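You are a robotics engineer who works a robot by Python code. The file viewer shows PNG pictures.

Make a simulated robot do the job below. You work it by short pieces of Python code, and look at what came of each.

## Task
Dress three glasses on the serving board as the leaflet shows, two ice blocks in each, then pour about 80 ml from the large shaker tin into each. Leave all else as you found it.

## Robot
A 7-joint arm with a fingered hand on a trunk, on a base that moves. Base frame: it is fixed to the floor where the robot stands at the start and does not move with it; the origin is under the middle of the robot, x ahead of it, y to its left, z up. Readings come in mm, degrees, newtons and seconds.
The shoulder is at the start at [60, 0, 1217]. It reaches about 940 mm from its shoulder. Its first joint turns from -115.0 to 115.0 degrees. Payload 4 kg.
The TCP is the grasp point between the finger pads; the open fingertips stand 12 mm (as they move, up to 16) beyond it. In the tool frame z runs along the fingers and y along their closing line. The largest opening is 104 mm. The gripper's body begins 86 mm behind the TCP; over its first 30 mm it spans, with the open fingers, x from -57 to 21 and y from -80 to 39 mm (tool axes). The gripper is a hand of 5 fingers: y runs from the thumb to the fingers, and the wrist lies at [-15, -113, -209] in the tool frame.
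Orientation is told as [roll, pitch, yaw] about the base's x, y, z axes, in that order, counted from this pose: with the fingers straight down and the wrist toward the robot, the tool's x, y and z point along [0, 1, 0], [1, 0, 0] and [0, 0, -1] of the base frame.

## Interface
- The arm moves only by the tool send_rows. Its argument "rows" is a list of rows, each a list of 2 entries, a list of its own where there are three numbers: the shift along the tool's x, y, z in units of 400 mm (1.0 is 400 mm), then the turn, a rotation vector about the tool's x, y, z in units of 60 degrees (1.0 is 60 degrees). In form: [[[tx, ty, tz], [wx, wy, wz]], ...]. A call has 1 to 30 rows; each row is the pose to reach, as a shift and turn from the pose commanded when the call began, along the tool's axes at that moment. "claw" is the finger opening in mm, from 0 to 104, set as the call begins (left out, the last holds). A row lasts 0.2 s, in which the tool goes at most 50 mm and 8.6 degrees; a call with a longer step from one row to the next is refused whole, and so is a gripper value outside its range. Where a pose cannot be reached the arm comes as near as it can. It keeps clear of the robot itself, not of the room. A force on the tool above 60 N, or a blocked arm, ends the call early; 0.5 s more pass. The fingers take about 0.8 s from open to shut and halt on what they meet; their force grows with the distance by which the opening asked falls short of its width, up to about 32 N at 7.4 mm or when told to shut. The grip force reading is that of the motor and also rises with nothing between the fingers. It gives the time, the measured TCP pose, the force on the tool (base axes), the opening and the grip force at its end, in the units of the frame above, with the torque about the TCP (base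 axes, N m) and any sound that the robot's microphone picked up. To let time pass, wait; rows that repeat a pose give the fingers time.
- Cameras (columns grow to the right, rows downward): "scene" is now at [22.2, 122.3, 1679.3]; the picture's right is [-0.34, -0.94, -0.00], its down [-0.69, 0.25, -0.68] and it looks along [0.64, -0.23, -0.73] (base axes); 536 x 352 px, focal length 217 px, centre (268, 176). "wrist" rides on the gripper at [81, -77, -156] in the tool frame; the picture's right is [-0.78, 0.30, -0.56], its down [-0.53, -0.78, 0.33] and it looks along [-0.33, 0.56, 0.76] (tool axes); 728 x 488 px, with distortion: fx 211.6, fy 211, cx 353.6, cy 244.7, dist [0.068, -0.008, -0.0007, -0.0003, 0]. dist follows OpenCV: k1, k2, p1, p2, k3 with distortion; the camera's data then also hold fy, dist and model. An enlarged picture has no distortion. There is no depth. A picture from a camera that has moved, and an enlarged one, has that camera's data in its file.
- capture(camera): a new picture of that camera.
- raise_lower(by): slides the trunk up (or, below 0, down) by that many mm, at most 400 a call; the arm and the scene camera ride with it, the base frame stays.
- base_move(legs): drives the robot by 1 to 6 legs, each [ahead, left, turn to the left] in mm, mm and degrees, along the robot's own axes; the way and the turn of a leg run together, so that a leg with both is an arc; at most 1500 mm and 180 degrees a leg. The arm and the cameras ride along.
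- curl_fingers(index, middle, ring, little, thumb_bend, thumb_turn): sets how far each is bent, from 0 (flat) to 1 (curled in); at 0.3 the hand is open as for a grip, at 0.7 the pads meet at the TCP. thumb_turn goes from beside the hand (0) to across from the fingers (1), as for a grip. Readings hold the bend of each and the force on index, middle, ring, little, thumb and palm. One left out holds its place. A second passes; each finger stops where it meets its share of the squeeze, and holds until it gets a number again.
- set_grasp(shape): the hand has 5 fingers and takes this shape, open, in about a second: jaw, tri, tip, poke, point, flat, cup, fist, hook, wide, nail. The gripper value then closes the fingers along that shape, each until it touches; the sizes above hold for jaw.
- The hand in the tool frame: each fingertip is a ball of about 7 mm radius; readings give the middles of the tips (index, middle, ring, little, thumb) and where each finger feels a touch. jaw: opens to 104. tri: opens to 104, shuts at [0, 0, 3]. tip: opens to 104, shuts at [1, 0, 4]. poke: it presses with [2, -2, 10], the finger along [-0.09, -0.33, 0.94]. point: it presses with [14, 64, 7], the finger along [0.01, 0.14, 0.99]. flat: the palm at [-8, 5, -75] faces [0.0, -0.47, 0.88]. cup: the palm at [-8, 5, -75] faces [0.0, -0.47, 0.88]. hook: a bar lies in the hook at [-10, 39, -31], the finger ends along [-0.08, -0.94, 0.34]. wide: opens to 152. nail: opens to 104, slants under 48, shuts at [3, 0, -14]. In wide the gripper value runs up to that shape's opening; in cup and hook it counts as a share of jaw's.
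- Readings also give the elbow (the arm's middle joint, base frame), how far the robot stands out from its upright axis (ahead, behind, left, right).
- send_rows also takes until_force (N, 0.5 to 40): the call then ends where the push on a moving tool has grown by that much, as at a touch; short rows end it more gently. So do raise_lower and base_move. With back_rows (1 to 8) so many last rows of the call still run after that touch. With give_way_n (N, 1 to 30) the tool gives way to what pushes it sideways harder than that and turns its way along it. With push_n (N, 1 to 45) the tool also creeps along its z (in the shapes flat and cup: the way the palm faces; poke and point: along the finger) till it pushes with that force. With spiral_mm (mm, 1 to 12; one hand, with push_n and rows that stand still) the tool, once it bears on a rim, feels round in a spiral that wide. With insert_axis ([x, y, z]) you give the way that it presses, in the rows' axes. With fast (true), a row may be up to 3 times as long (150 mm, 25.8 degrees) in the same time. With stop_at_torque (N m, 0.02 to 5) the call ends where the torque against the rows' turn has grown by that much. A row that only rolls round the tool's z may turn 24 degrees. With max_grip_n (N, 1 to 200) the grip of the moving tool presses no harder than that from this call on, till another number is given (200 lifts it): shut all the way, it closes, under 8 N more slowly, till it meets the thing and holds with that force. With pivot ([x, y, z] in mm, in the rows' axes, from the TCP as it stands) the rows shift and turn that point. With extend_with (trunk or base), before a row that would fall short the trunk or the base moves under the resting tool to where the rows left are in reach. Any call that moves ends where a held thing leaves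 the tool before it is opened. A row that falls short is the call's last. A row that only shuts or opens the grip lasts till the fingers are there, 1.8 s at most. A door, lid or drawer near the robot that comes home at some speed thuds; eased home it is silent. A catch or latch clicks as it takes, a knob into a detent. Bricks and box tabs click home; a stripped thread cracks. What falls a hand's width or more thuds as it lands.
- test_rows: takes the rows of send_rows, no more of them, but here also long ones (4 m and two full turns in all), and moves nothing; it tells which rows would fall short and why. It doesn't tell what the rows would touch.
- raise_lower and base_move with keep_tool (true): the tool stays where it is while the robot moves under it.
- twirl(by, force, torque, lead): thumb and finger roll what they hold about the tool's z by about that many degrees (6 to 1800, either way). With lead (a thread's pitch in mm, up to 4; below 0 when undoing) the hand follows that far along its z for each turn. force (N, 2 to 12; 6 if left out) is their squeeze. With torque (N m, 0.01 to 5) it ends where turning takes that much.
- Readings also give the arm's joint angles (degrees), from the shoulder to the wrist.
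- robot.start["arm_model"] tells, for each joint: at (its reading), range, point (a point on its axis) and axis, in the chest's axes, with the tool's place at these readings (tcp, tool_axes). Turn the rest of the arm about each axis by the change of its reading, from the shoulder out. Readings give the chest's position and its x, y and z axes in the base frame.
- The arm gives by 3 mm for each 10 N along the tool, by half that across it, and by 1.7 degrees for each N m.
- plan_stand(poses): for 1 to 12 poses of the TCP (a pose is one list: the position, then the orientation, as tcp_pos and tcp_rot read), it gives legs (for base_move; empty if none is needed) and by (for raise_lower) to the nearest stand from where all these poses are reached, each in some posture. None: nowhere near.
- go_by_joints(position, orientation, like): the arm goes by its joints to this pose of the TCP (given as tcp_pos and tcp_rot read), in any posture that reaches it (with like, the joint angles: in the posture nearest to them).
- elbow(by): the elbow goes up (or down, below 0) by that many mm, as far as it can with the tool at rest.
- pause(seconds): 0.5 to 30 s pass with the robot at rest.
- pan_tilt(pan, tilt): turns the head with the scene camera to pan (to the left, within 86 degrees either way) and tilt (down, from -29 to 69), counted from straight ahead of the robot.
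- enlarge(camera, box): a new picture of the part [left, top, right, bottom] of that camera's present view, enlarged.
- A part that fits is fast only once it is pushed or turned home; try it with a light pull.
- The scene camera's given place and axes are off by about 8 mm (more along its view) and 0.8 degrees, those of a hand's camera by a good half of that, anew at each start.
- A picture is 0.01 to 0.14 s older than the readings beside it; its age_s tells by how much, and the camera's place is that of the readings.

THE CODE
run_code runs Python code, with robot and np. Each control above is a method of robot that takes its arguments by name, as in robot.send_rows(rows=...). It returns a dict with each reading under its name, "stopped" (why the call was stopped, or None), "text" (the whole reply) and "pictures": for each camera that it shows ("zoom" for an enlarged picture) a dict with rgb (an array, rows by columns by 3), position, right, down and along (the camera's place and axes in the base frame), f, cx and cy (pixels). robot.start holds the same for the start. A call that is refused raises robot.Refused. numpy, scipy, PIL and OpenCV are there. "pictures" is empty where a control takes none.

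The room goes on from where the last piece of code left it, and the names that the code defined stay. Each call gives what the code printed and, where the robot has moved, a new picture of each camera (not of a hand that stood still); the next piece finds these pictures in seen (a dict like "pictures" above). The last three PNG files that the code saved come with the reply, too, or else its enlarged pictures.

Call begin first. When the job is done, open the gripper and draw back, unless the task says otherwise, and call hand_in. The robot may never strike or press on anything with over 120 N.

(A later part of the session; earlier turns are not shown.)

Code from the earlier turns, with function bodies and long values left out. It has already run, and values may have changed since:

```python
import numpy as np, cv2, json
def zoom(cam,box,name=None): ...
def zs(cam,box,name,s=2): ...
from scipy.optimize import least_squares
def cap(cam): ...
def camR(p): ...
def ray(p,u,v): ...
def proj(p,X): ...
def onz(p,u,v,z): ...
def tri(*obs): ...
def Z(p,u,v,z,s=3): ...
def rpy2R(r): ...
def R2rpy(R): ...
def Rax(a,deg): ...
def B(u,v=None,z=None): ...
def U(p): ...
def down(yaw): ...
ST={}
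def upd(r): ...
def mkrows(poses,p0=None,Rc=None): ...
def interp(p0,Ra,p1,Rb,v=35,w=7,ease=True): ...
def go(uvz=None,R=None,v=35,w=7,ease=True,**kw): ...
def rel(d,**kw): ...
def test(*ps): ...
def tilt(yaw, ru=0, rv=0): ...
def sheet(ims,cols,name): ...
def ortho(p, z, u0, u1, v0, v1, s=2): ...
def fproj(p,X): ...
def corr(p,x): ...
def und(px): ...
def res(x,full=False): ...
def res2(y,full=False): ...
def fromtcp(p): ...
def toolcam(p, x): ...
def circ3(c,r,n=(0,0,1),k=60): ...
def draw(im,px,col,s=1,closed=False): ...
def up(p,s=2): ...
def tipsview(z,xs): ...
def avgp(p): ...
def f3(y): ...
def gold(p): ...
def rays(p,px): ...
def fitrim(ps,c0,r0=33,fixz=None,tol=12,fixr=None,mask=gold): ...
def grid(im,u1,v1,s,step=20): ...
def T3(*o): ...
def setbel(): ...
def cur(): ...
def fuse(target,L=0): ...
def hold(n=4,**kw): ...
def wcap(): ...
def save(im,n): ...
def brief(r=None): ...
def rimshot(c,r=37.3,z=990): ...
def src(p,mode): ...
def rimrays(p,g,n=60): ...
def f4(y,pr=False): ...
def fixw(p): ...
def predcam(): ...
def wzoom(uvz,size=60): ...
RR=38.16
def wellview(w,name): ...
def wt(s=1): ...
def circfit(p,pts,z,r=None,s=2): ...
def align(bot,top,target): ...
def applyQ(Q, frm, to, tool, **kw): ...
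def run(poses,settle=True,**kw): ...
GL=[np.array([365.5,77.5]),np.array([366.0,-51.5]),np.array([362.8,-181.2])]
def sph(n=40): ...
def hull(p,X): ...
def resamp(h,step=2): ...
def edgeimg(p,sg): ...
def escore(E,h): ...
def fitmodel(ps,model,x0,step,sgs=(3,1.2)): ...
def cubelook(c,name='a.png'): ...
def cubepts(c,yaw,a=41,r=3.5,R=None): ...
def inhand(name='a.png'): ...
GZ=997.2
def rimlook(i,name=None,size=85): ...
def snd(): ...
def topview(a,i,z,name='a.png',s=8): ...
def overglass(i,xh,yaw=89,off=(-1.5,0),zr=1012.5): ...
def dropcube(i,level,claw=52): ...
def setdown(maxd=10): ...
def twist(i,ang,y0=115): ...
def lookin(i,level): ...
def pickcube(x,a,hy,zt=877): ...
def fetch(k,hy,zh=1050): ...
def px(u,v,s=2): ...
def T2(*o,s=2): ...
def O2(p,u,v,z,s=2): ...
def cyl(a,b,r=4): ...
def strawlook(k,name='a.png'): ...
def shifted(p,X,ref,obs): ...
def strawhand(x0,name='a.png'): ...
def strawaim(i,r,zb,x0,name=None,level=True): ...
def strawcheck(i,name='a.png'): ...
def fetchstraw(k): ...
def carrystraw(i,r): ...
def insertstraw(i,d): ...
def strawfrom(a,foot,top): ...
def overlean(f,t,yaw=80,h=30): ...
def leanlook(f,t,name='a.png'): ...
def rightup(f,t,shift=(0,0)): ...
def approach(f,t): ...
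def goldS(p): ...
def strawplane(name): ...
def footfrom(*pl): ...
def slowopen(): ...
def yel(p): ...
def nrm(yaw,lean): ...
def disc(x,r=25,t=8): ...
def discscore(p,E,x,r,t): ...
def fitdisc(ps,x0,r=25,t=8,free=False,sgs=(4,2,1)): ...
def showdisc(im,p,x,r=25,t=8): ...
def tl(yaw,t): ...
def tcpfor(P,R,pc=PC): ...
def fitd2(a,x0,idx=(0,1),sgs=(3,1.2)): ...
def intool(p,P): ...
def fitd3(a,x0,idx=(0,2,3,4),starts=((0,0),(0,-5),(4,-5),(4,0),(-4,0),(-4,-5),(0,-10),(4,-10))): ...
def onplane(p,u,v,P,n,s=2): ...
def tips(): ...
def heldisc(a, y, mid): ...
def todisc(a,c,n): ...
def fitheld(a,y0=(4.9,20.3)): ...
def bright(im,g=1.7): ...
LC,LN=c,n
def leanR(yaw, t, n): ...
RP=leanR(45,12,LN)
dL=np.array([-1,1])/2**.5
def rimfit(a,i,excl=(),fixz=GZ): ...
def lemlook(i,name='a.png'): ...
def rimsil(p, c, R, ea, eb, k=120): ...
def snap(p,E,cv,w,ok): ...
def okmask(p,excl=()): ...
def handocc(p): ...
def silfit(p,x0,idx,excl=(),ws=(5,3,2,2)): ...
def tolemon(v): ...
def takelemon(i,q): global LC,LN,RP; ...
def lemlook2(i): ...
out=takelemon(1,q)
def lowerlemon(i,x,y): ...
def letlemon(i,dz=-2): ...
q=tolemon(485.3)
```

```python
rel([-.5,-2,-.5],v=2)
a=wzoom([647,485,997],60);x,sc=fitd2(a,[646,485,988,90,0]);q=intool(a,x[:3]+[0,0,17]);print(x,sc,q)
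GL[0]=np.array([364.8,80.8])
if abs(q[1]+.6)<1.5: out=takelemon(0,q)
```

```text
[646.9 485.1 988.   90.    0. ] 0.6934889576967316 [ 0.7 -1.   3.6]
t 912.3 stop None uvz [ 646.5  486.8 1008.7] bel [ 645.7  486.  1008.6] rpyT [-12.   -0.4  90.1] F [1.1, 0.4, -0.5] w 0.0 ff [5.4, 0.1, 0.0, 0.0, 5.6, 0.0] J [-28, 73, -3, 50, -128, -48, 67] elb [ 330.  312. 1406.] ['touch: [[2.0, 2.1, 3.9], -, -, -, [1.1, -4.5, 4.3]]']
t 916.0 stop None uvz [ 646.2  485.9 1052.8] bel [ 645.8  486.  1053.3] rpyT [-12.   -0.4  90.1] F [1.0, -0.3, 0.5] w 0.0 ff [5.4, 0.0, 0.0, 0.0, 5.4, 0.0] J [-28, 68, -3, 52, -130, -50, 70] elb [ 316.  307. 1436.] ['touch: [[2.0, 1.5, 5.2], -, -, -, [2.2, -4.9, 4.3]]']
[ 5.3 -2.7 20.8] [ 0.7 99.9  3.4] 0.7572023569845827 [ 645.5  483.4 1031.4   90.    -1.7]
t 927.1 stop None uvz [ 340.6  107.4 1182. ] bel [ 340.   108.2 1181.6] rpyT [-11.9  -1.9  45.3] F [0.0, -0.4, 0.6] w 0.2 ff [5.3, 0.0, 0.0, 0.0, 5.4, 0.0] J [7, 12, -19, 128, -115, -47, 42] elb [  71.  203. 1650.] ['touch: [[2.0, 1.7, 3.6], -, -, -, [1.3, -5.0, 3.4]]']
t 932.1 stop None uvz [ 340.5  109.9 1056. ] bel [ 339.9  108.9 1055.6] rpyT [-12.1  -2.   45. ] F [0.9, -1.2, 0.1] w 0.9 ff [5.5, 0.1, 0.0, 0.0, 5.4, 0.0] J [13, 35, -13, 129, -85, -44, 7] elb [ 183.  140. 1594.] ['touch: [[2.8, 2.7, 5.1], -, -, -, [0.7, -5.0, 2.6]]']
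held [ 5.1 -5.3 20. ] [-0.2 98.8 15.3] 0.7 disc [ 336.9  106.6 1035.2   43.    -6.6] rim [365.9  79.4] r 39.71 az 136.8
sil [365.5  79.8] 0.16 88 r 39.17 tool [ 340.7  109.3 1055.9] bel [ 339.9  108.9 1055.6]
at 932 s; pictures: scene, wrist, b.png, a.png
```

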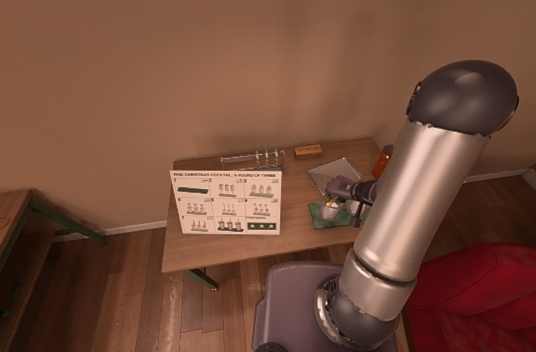

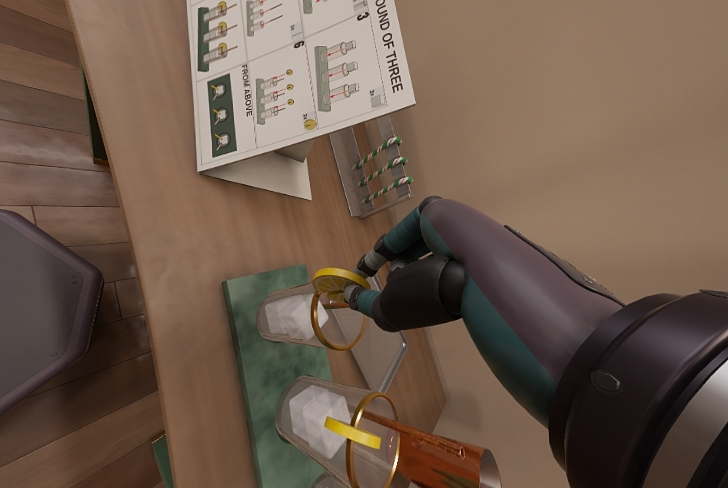

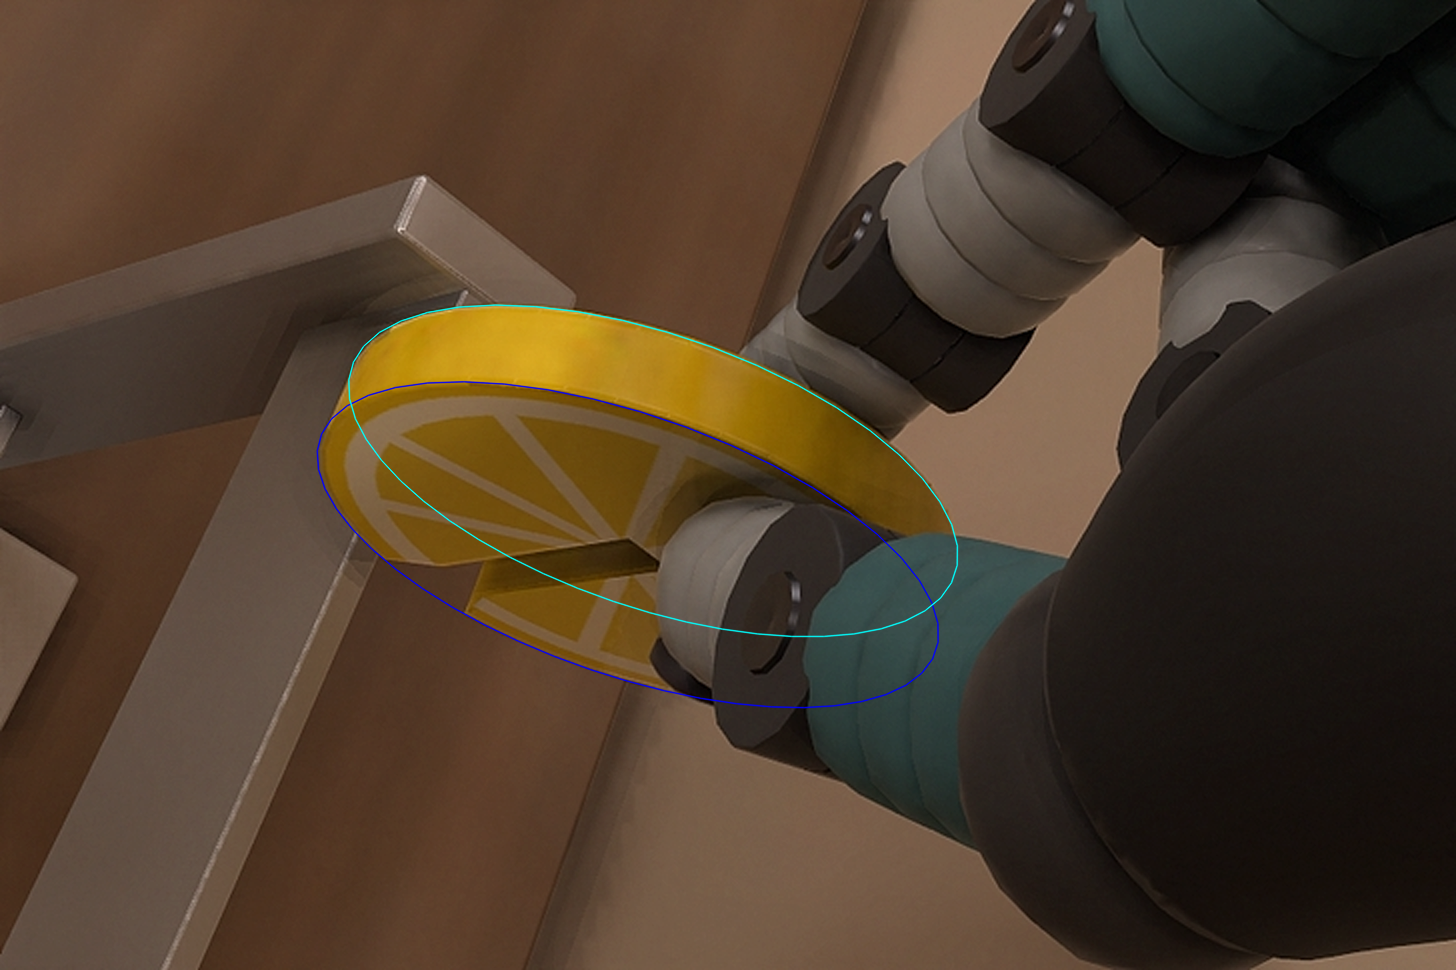

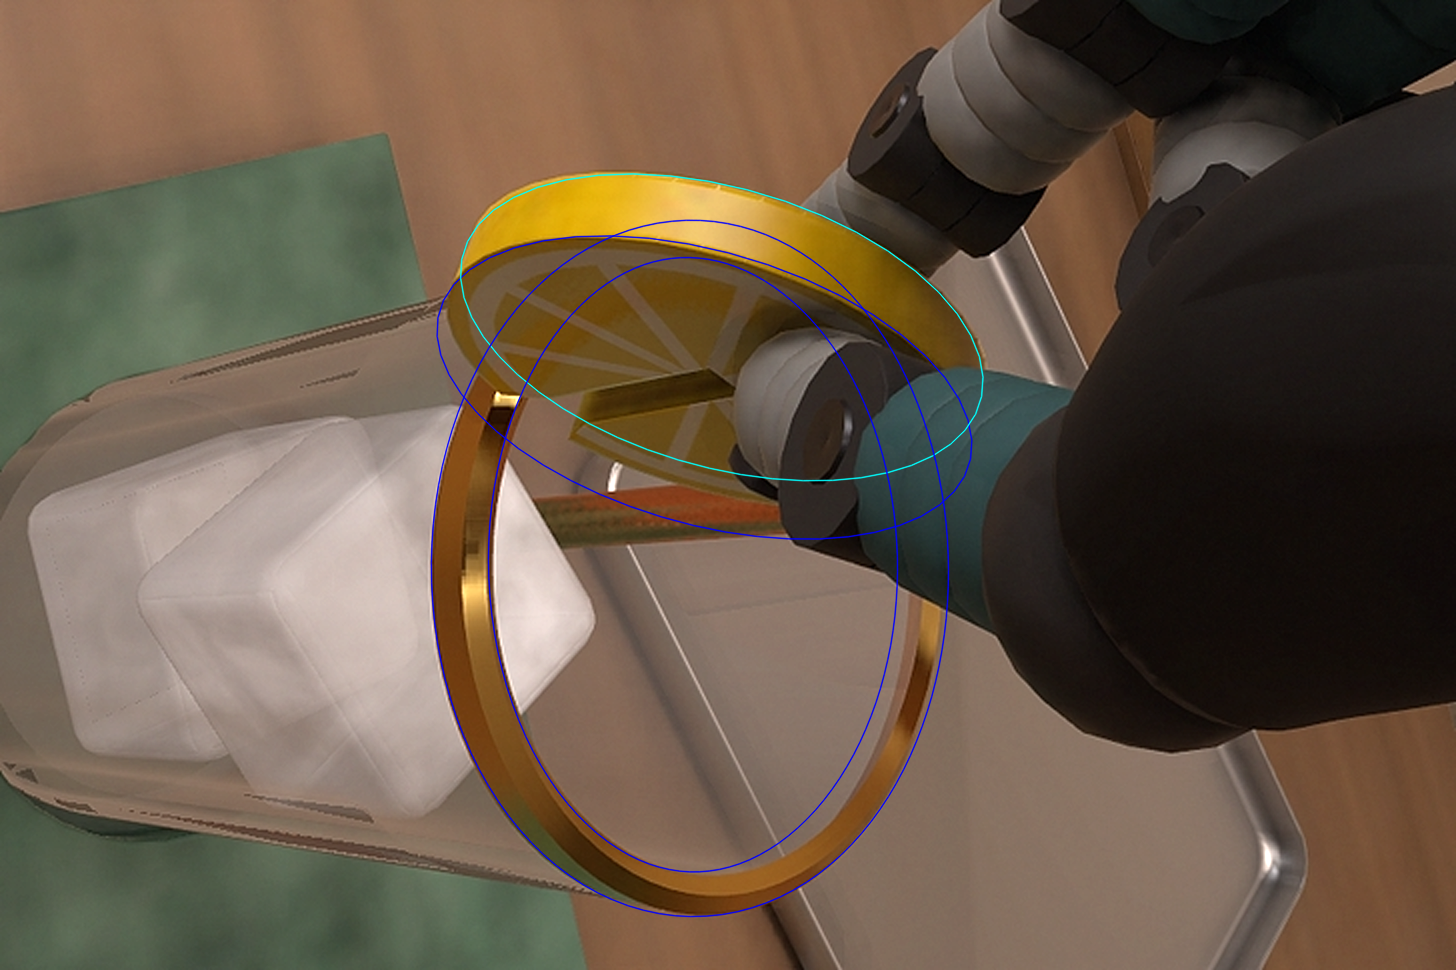

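```python
a=out[0];x=todisc(a,LC,LN);x2,sc=fitd2(a,x,idx=(0,1,3),sgs=(1.2,));print(x,x2,sc)
y=out[2];print(np.hypot(*(x[:2]-y[:2])),np.hypot(*(x2[:2]-y[:2])))
im=bright(up(a),1.7);showdisc(im,a,x2,27,7);save(im,'a.png')
N=nrm(x2[3],x2[4])
for q in [(707,369),(737,389),(570,438)]:
    P=onplane(a,*q,x2[:3]-3.5*N,N)+3.5*N;print(P,np.hypot(*(P[:2]-y[:2])))
```

```text
[ 338.8  108.5 1034.4   45.    -0. ] [ 339.6  107.8 1034.4   44.4   -0. ] 0.7329811773760083
39.21079727617336 38.12404985184815
[ 338.1  109.4 1036.4] 40.3584058937762
[ 340.9  106.5 1036.8] 36.28692958986203
[ 344.3  103.1 1005. ] 31.451133859886706
at 932 s; pictures: a.png
```

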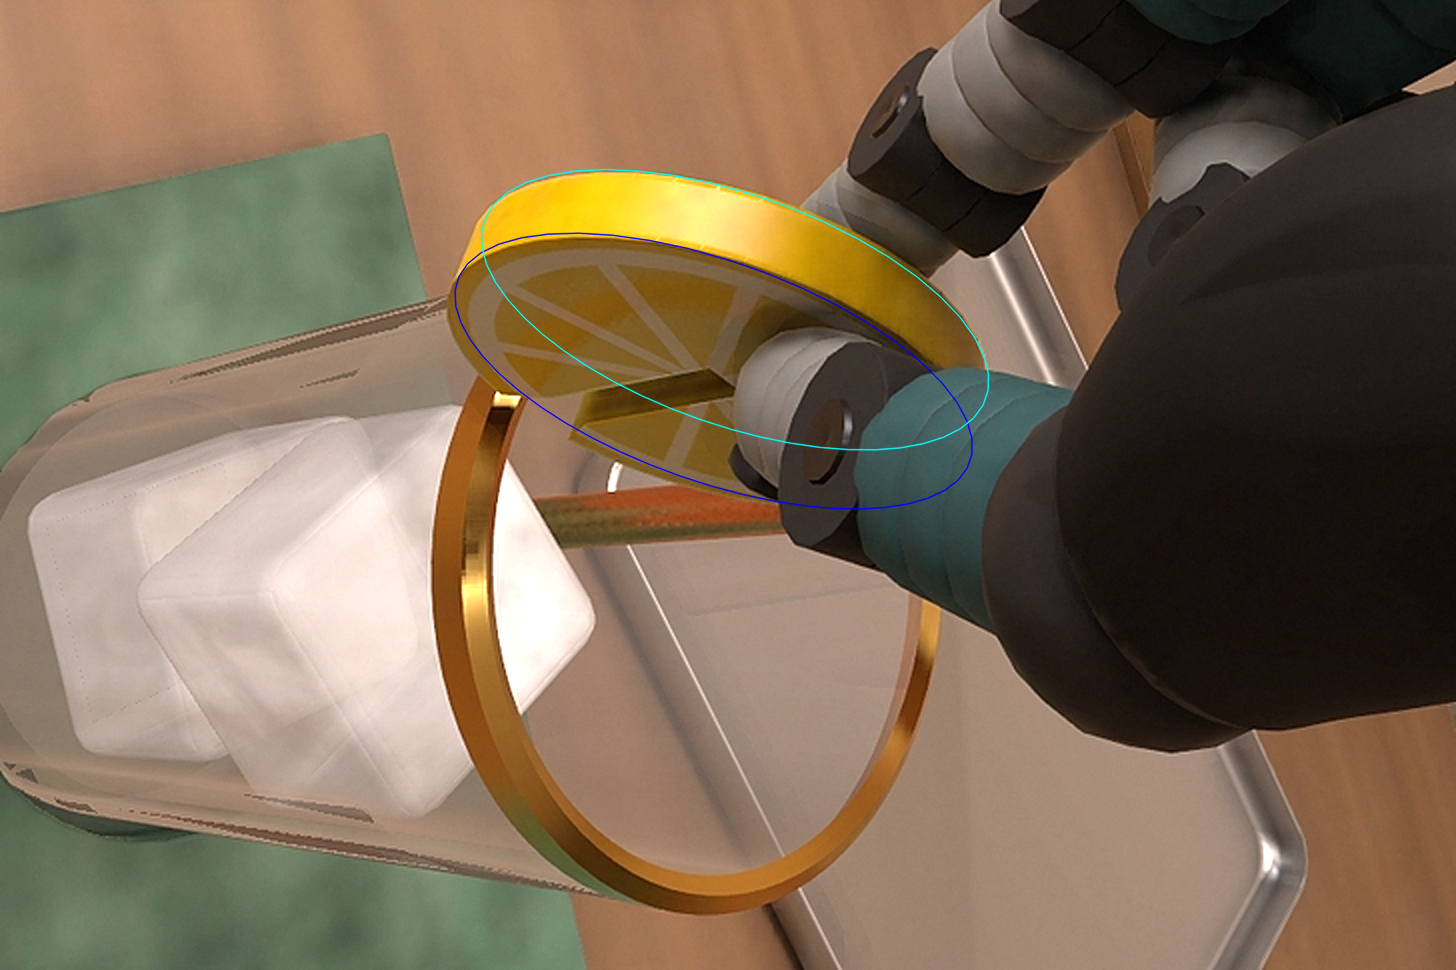

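```python
lowerlemon(0,(x+x2)/2,y)
```

```text
t 934.6 stop None uvz [ 339.6  107.4 1045.6] bel [ 340.6  108.3 1044.6] rpyT [-12.1  -2.   45. ] F [0.4, 0.5, -1.3] w 0.9 ff [5.3, 0.1, 0.0, 0.0, 5.4, 0.0] J [13, 38, -13, 129, -83, -44, 4] elb [ 191.  131. 1586.] ['touch: [[2.4, 2.8, 3.7], -, -, -, [1.7, -4.9, 2.7]]']
t 936.2 stop None uvz [ 340.   108.2 1034.2] bel [ 340.5  108.3 1033.7] rpyT [-12.1  -2.   45. ] F [0.0, -0.5, -0.7] w 0.2 ff [5.3, 0.0, 0.1, 0.0, 5.2, 0.0] J [13, 40, -12, 128, -81, -45, 2] elb [ 203.  125. 1578.] ['touch: [[1.8, 2.5, 3.8], -, -, -, [1.3, -5.4, 3.5]]']
t 938.1 stop None uvz [ 341.6  108.5 1019.2] bel [ 340.7  108.3 1020. ] rpyT [-12.  -2.  45.] F [0.0, 0.1, -0.1] w 0.1 ff [5.3, 0.0, 0.0, 0.0, 5.3, 0.0] J [14, 43, -11, 128, -79, -44, -1] elb [ 208.  117. 1567.] ['touch: [[1.6, 2.3, 3.5], -, -, -, [2.2, -6.0, 2.8]]']
[-0.1 -0.2 -0. ]
at 939 s; pictures: scene, wrist, a.png
```

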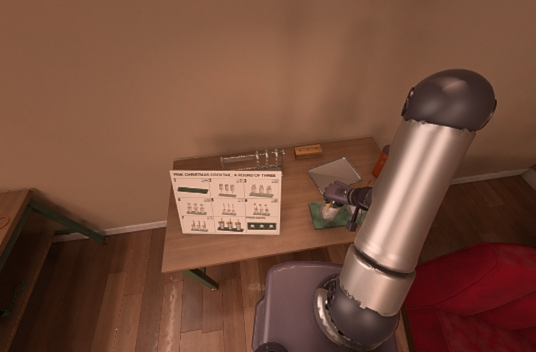

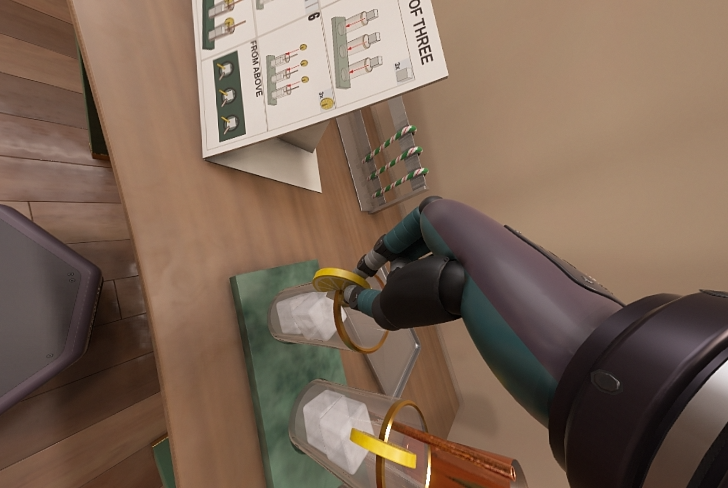

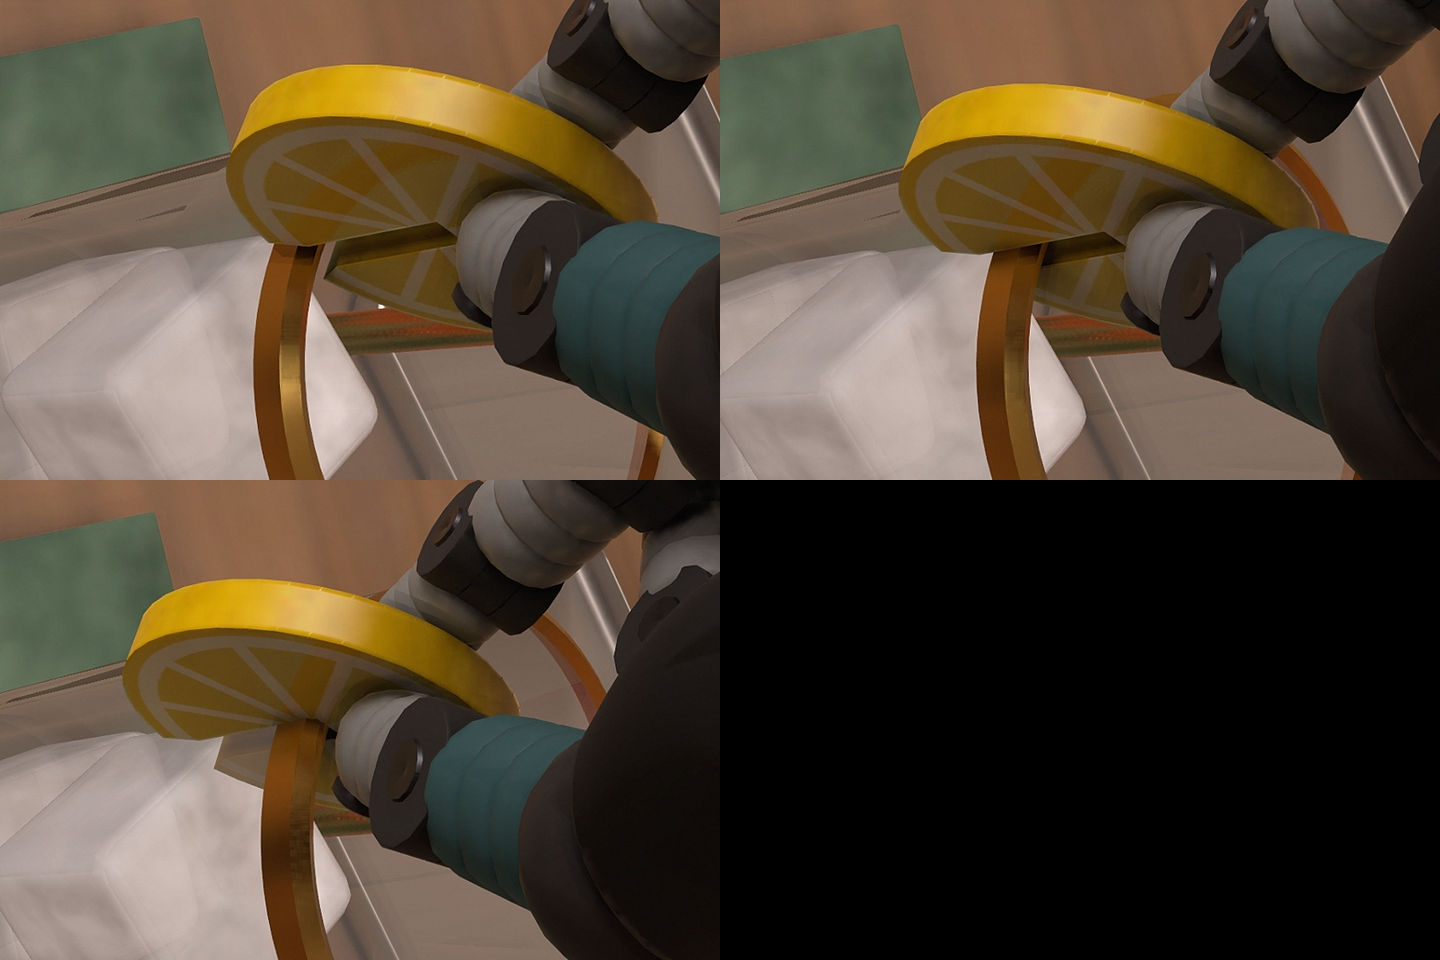

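```python
letlemon(0,-0.8)
p=U(cur()[0]);go([p[0],p[1],1170],v=25);go([560,120,1170],tl(65,0),v=35,w=5)
go([700,170,1060],tl(65,0),v=25);brief()
C1=wzoom([635,300,945],140);save(bright(up(C1),1.3),'a.png');print(U(C1['position']))
go([690,260,1060],tl(90,0),v=25);brief()
C2=wzoom([635,300,945],140);save(bright(up(C2),1.3),'c.png');print(U(C2['position']))
```

```text
t 939.5 stop None uvz [ 341.7  108.6 1019.2] bel [ 340.9  108.3 1019.2] rpyT [-12.2  -2.   45. ] F [-0.5, 0.1, 0.5] w 0.0 ff [5.4, 0.1, 0.0, 0.1, 5.3, 0.0] J [14, 43, -11, 128, -79, -44, -1] elb [ 208.  117. 1567.] ['touch: [[2.5, 2.5, 3.6], -, -, -, [1.4, -5.2, 4.7]]']
[ 0.1 -0.2 -0.5]
[2.4, 0.0, 0.0, 0.0, 2.2, 0.1] 0.5
[0.0, 0.0, 0.0, 0.1, 0.0, 0.0] 11.3 [1.7, 12.6, 4.2] [0.5, -12.3, 2.6]
t 951.5 stop None uvz [ 337.7  109.5 1118.1] bel [ 337.9  111.  1118.7] rpyT [-12.1  -2.   44.9] F [0.2, -0.3, -0.6] w 25.5 ff [0.0, 0.0, 0.0, 0.0, 0.1, 0.1] J [12, 22, -15, 130, -100, -44, 24] elb [ 124.  171. 1630.] []
t 959.7 stop None uvz [ 700.5  171.4 1060.4] bel [ 700.1  170.3 1060.1] rpyT [ 0.   0.1 65. ] F [-0.1, -0.2, -0.7] w 25.5 ff [0.0, 0.0, 0.1, 0.0, 0.0, 0.0] J [-3, 80, -13, 26, -128, -73, 87] elb [ 339.  161. 1365.] []
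[ 594.   135.6 1206.5]
SHORT: ['out of reach, approached as far as the arm can: row 5 (row 5: joint 4 at its end (1 is at the shoulder); short by 8.0 mm and 2.0 degrees)']
t 961.3 stop None uvz [ 691.9  245.  1060.7] bel [ 691.9  245.  1060.7] rpyT [-0.3 -0.1 85.6] F [1.0, 0.0, 0.0] w 25.5 ff [0.0, 0.1, 0.0, 0.0, 0.0, 0.0] J [-6, 91, -14, 4, -129, -88, 83] elb [ 350.  183. 1302.] []
[ 604.1  173.9 1206.2]
at 961 s; pictures: scene, wrist, b.png, a.png, c.png
```

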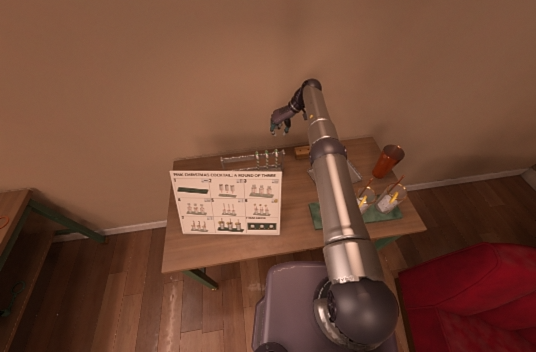

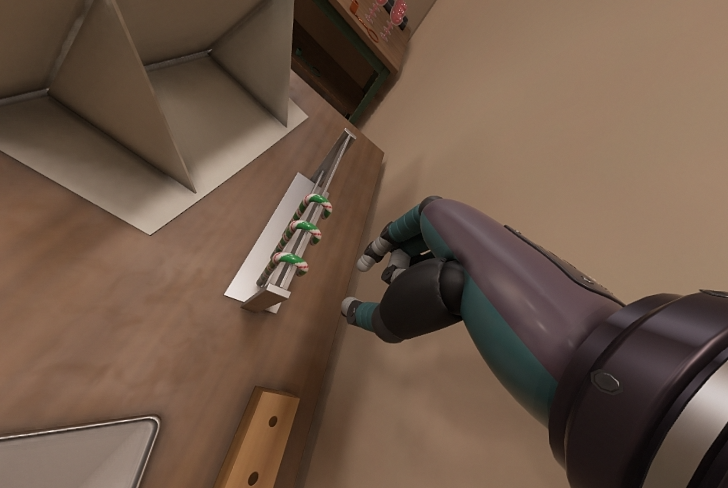

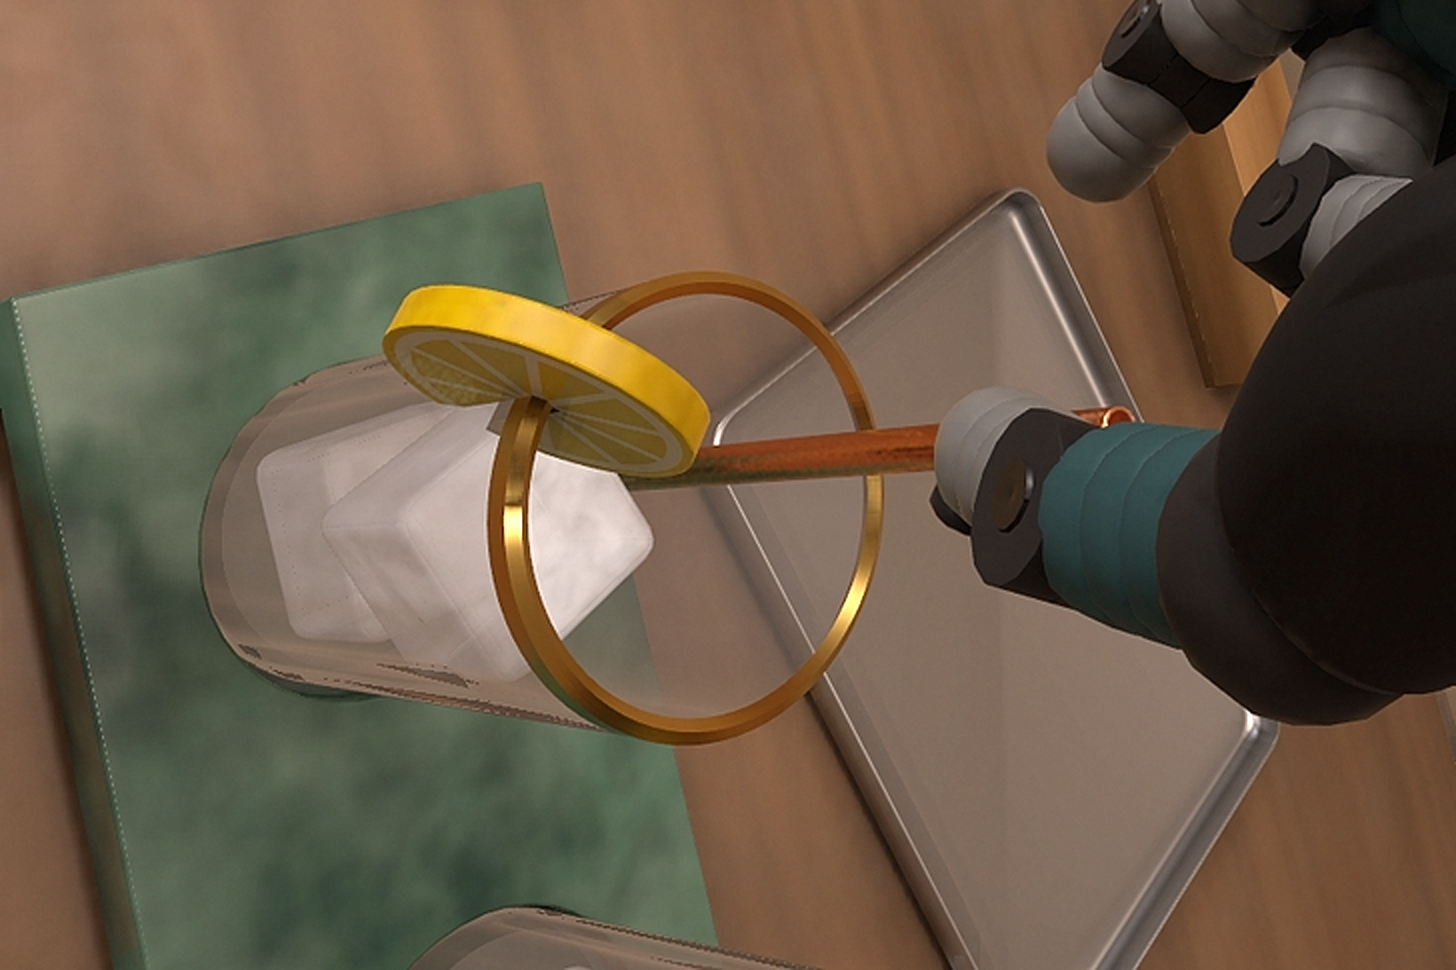

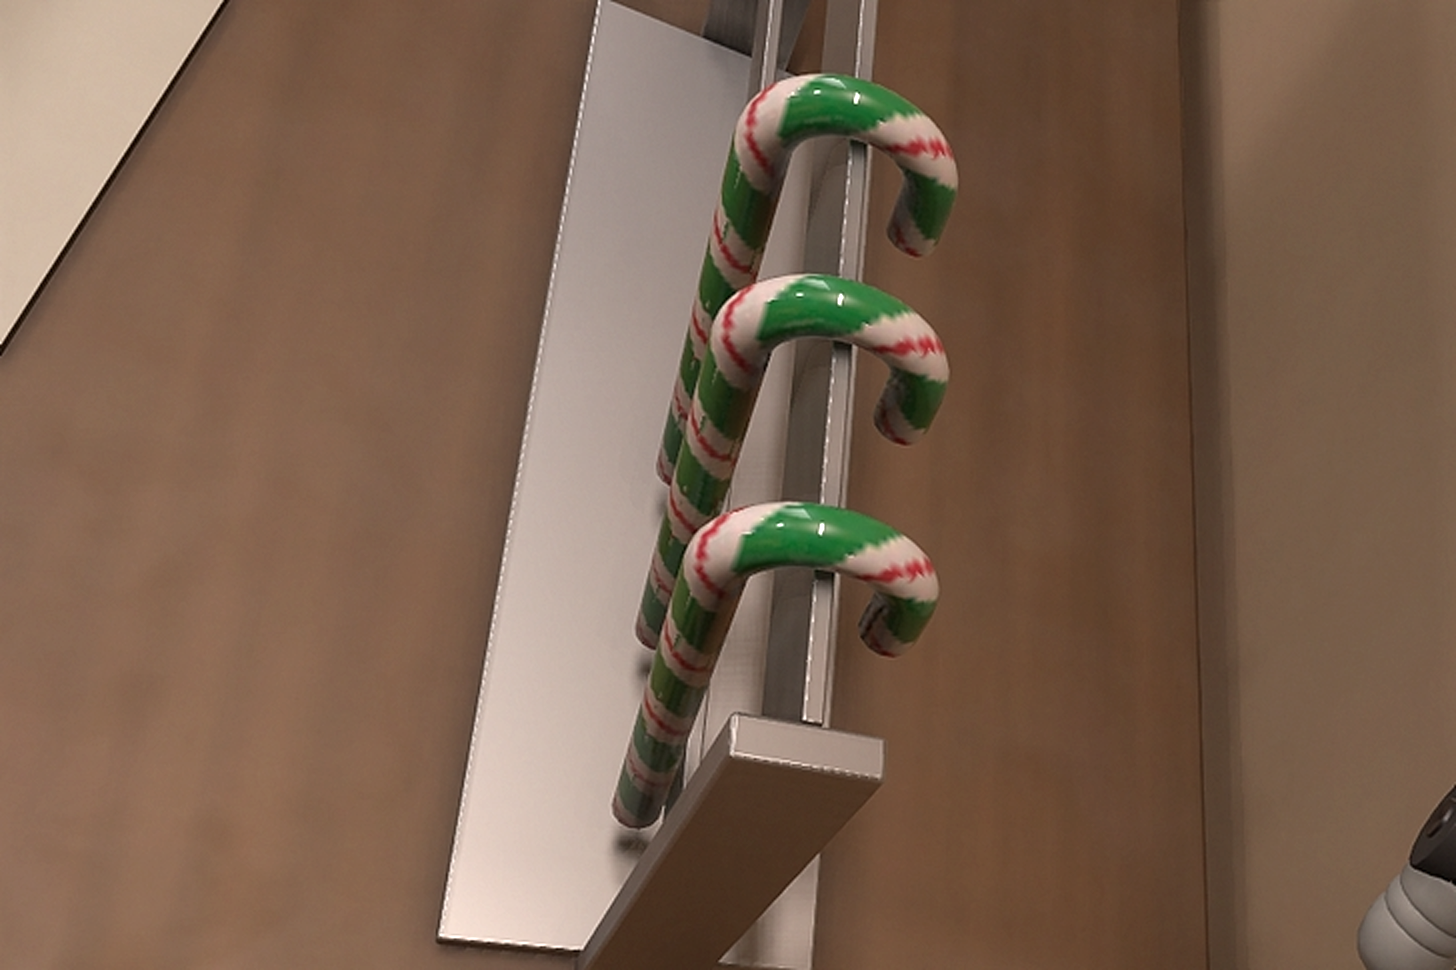

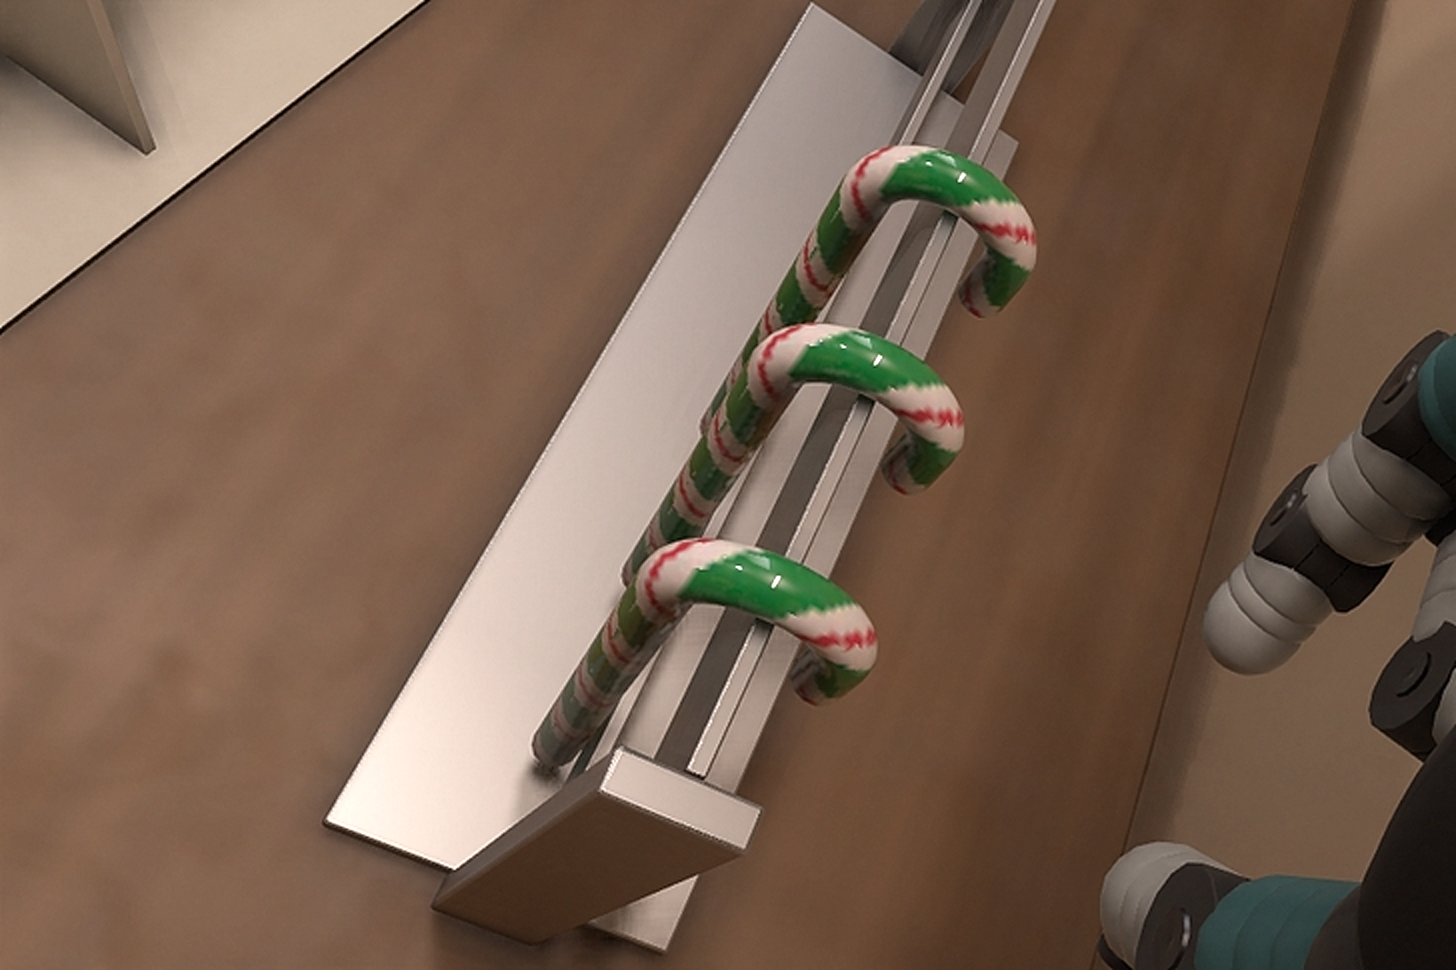

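```python
go([650,200,1060],tl(80,5),v=20);go([600,170,1010],tl(90,15),v=20);brief()
C3=wzoom([635,300,935],150);print(U(C3['position']))
def cane_line(x,sh,n=40):
    # x: arc centre u,v,z, azimuth of outward (stem side), swing (stem foot outward +), lean ; sh: Rc, rt, L, l
    Rc,rt,L,l=sh;th=np.linspace(0,np.pi,n)
    P=np.r_[np.c_[np.full(30,Rc),np.linspace(-L,0,31)[:-1]],np.c_[Rc*np.cos(th),Rc*np.sin(th)],np.c_[np.full(6,-Rc),np.linspace(0,-l,7)[1:]]]
    return np.array(x[:3])+np.c_[P[:,0],0*P[:,0],P[:,1]]@caneR(x).T
def caneR(x): return Rax([0,0,1],x[3])@Rax([1,0,0],x[5])@Rax([0,1,0],-x[4])
def tubesil(p,X,rt):
    T=np.gradient(X,axis=0);w=U(p['position'])-X;N=np.cross(T,w);N/=np.linalg.norm(N,axis=1)[:,None]
    return fproj(p,B(X+rt*N)),fproj(p,B(X-rt*N))
def showcane(im,p,x,sh,col=(0,0,255)):
    for cv in tubesil(p,cane_line(x,sh),sh[1]): draw(im,cv,col,2)
for a_,b_ in [((821,528),(778,582)),((840,299),(878,360)),((856,98),(962,177)),((632,810),(548,752)),((885,640),(812,688))]:
    print(T2((C1,*a_),(C2,*b_)))
SH=[15,4.5,120,12]
im=bright(up(C3),1.3)
for v in (265,305,345): showcane(im,C3,[647,v,979.5,180,0,0],SH)
save(im,'a.png')
im=bright(up(C1),1.3)
for v in (265,305,345): showcane(im,C1,[647,v,979.5,180,0,0],SH)
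save(im,'b.png')
```

```text
t 966.5 stop None uvz [ 597.3  170.2 1011.9] bel [ 599.   170.1 1010.7] rpyT [-15.    0.2  90.1] F [0.1, 0.6, -0.2] w 25.5 ff [0.0, 0.0, 0.0, 0.0, 0.1, 0.0] J [0, 66, -6, 66, -126, -60, 35] elb [ 310.  154. 1450.] []
[ 481.9   92.6 1131.6]
(array([645. , 265.7, 997.2]), array([0.2, 0.2]))
(array([644.7, 309.7, 998.5]), array([0.1, 0.1]))
(array([644.9, 354.9, 998.1]), array([0.1, 0.1]))
(array([639.3, 260.2, 874.6]), array([0., 0.]))
(array([662.9, 261.7, 972.7]), array([0.2, 0.2]))
at 966 s; pictures: scene, wrist, a.png, b.png
```

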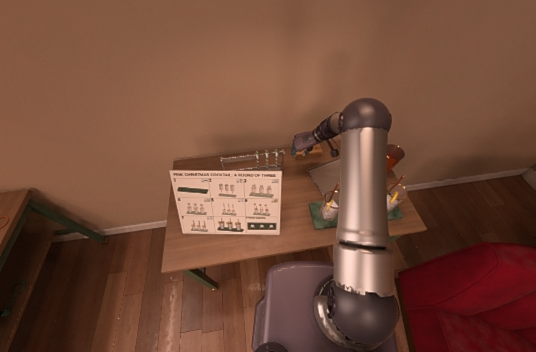

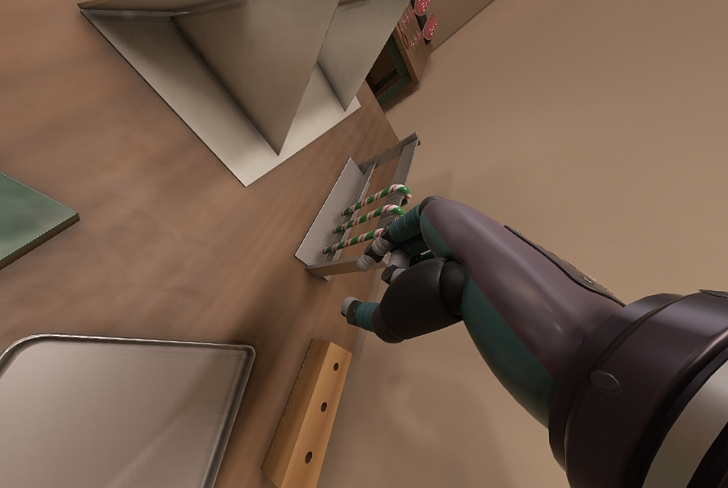

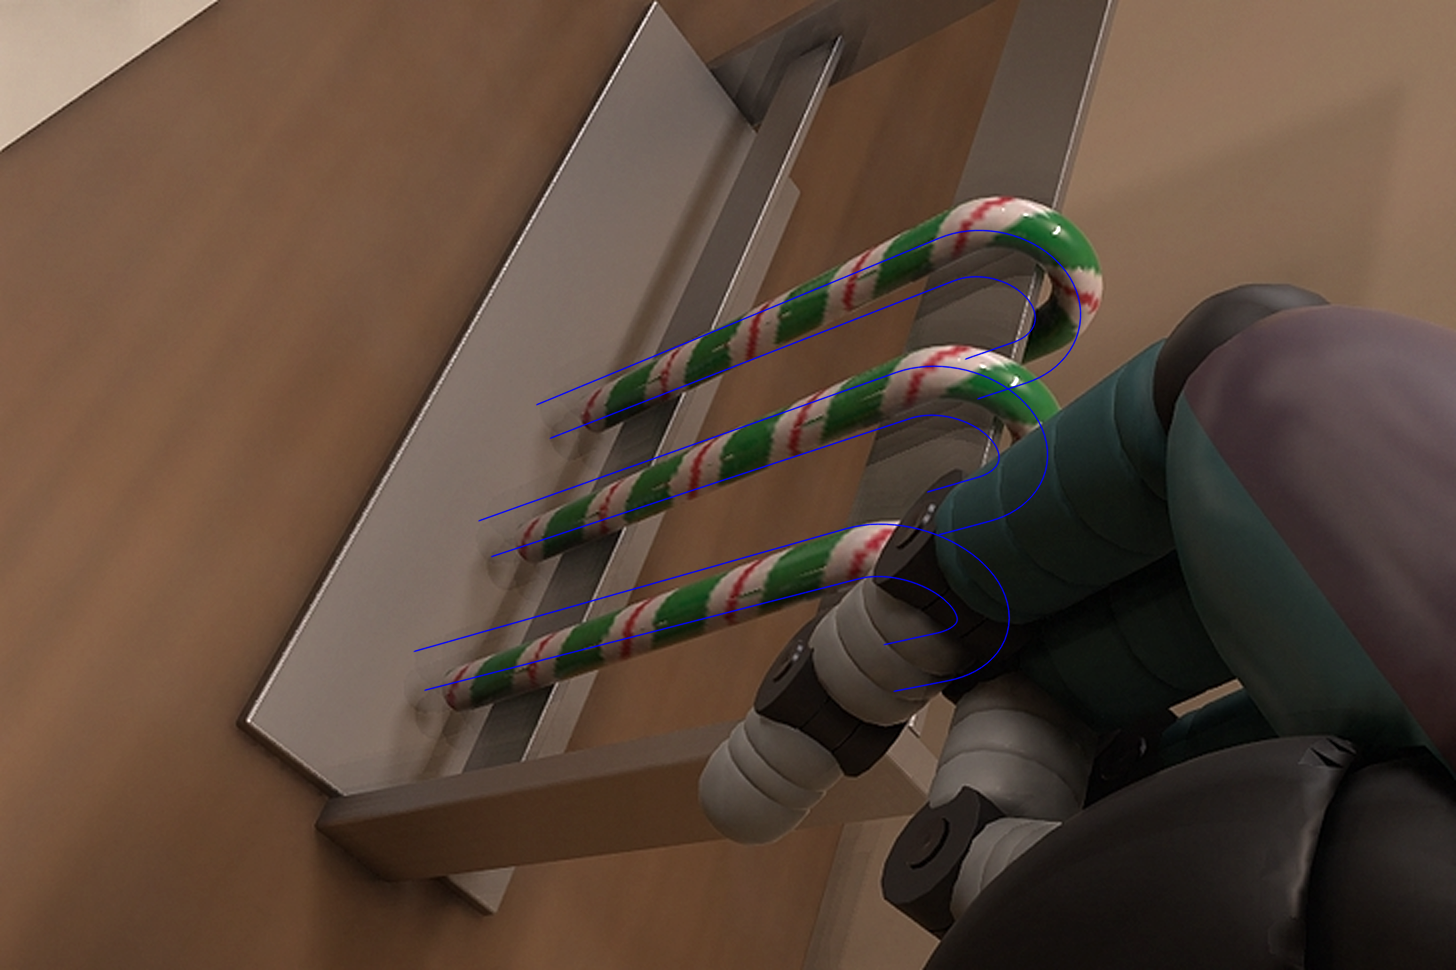

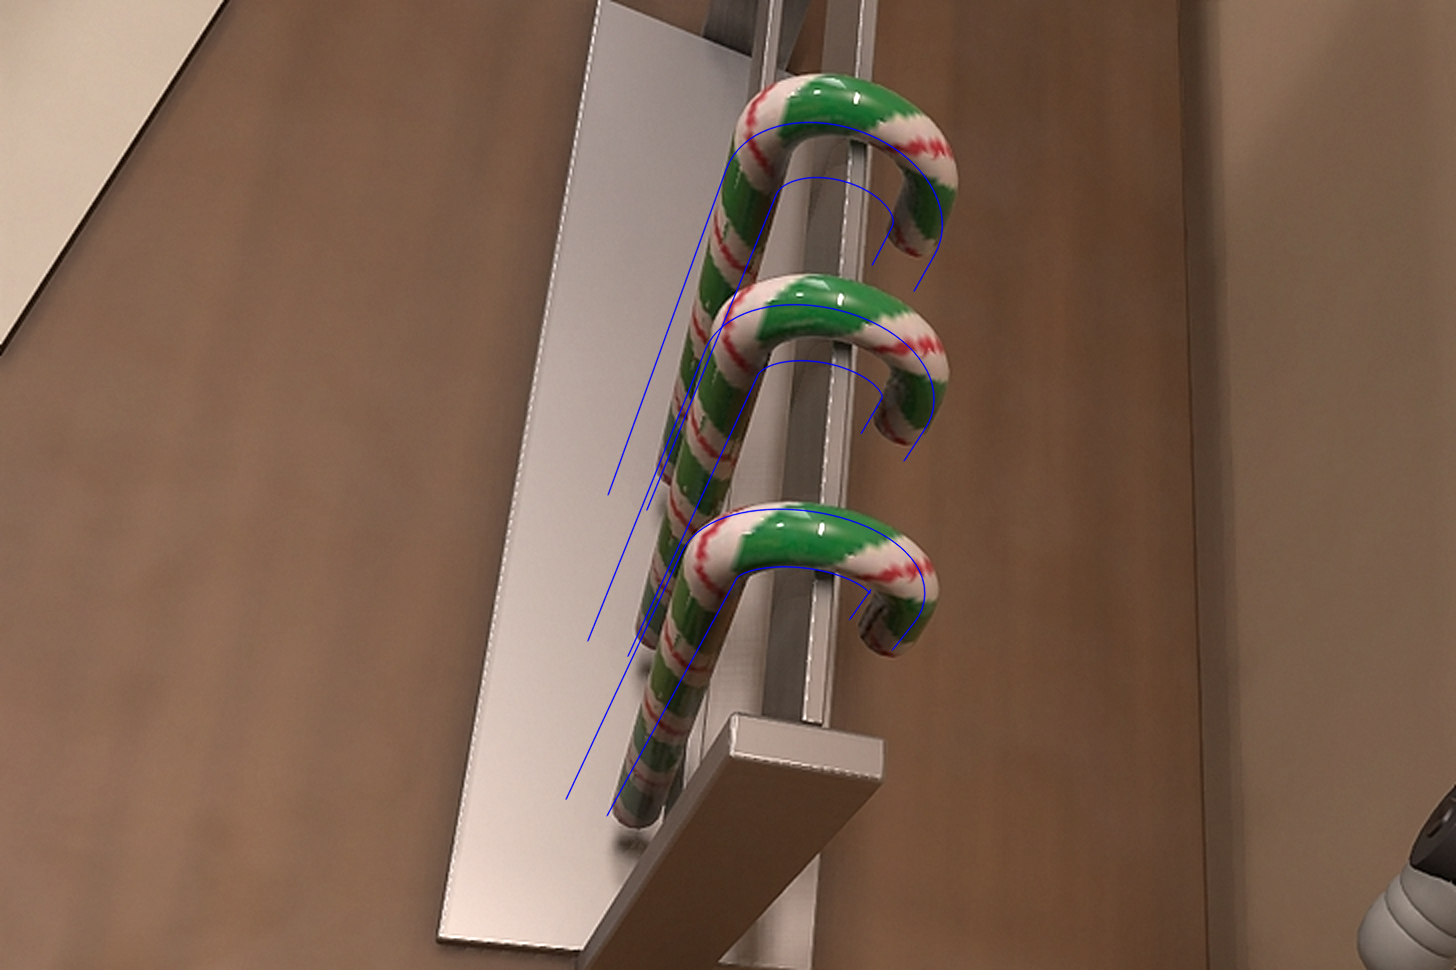

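```python
def snapo(E,cv,w,ok):
    T=np.gradient(cv,axis=0);T/=np.linalg.norm(T,axis=1)[:,None]+1e-9;N=np.c_[T[:,1],-T[:,0]]
    ts=np.arange(-w,w+.01,.25);M=(cv[:,None]+N[:,None]*ts[None,:,None]).astype(np.float32)
    g=np.linalg.norm(cv2.remap(E[0],M[...,0],M[...,1],1)*N[:,None,:1]+cv2.remap(E[1],M[...,0],M[...,1],1)*N[:,None,1:],axis=2)
    g=np.tanh(g/8)*np.exp(-.5*(ts/w)**2);j=g.argmax(1);good=(j>0)&(j<len(ts)-1)&(g.max(1)>.25)&ok(cv)
    return cv+N*ts[j][:,None],N,good
def fitcane(ps,x0,sh,idx,excl=None,ws=(8,5,3,2,2),prior=None):
    z=np.r_[x0,sh].astype(float);z0=z.copy();idx=list(idx);Es=[edgeimg(p,1.0) for p in ps]
    oks=[okmask(p,handocc(p)+(excl(p) if excl else [])) for p in ps]
    cur_=lambda z:[cv for p in ps for cv in tubesil(p,cane_line(z[:6],z[6:]),z[7])]
    for w in ws:
        S=[snapo(Es[k//2],cv,w,oks[k//2]) for k,cv in enumerate(cur_(z))]
        def res(y):
            q=z.copy();q[idx]=y
            r=[((cv-Q)*N).sum(1)[g] for cv,(Q,N,g) in zip(cur_(q),S)]
            if prior is not None: r.append(prior(q))
            return np.concatenate(r)
        o=least_squares(res,z[idx],loss='cauchy',f_scale=max(.8,w/4));z[idx]=o.x
    return z[:6],z[6:],np.median(abs(o.fun)),len(o.fun)
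SH=[15.5,4.5,112,10];CX=[]
for v in (266.5,311,356):
    x,sh,e,k=fitcane([C1,C2,C3],[647.5,v,979,180,-4.5,0],SH,[0,1,2,3,4,5,6,7]);print(x,np.round(sh,2).tolist(),round(e,2),k);CX.append((x,sh))
for p,n in ((C3,'a.png'),(C1,'b.png')):
    im=bright(up(p),1.3)
    for x,sh in CX: showcane(im,p,x,sh)
    save(im,n)
```

```text
[648.2 265.7 980.6 180.7  -4.2  -0. ] [15.22, 4.88, 112.0, 10.0] 0.16 358
[648.3 310.4 980.3 179.5  -4.1  -0. ] [15.18, 4.94, 112.0, 10.0] 0.05 373
[648.4 354.7 981.  178.1  -3.9  -0.1] [15.16, 4.85, 112.0, 10.0] 0.15 435
at 966 s; pictures: a.png, b.png
```

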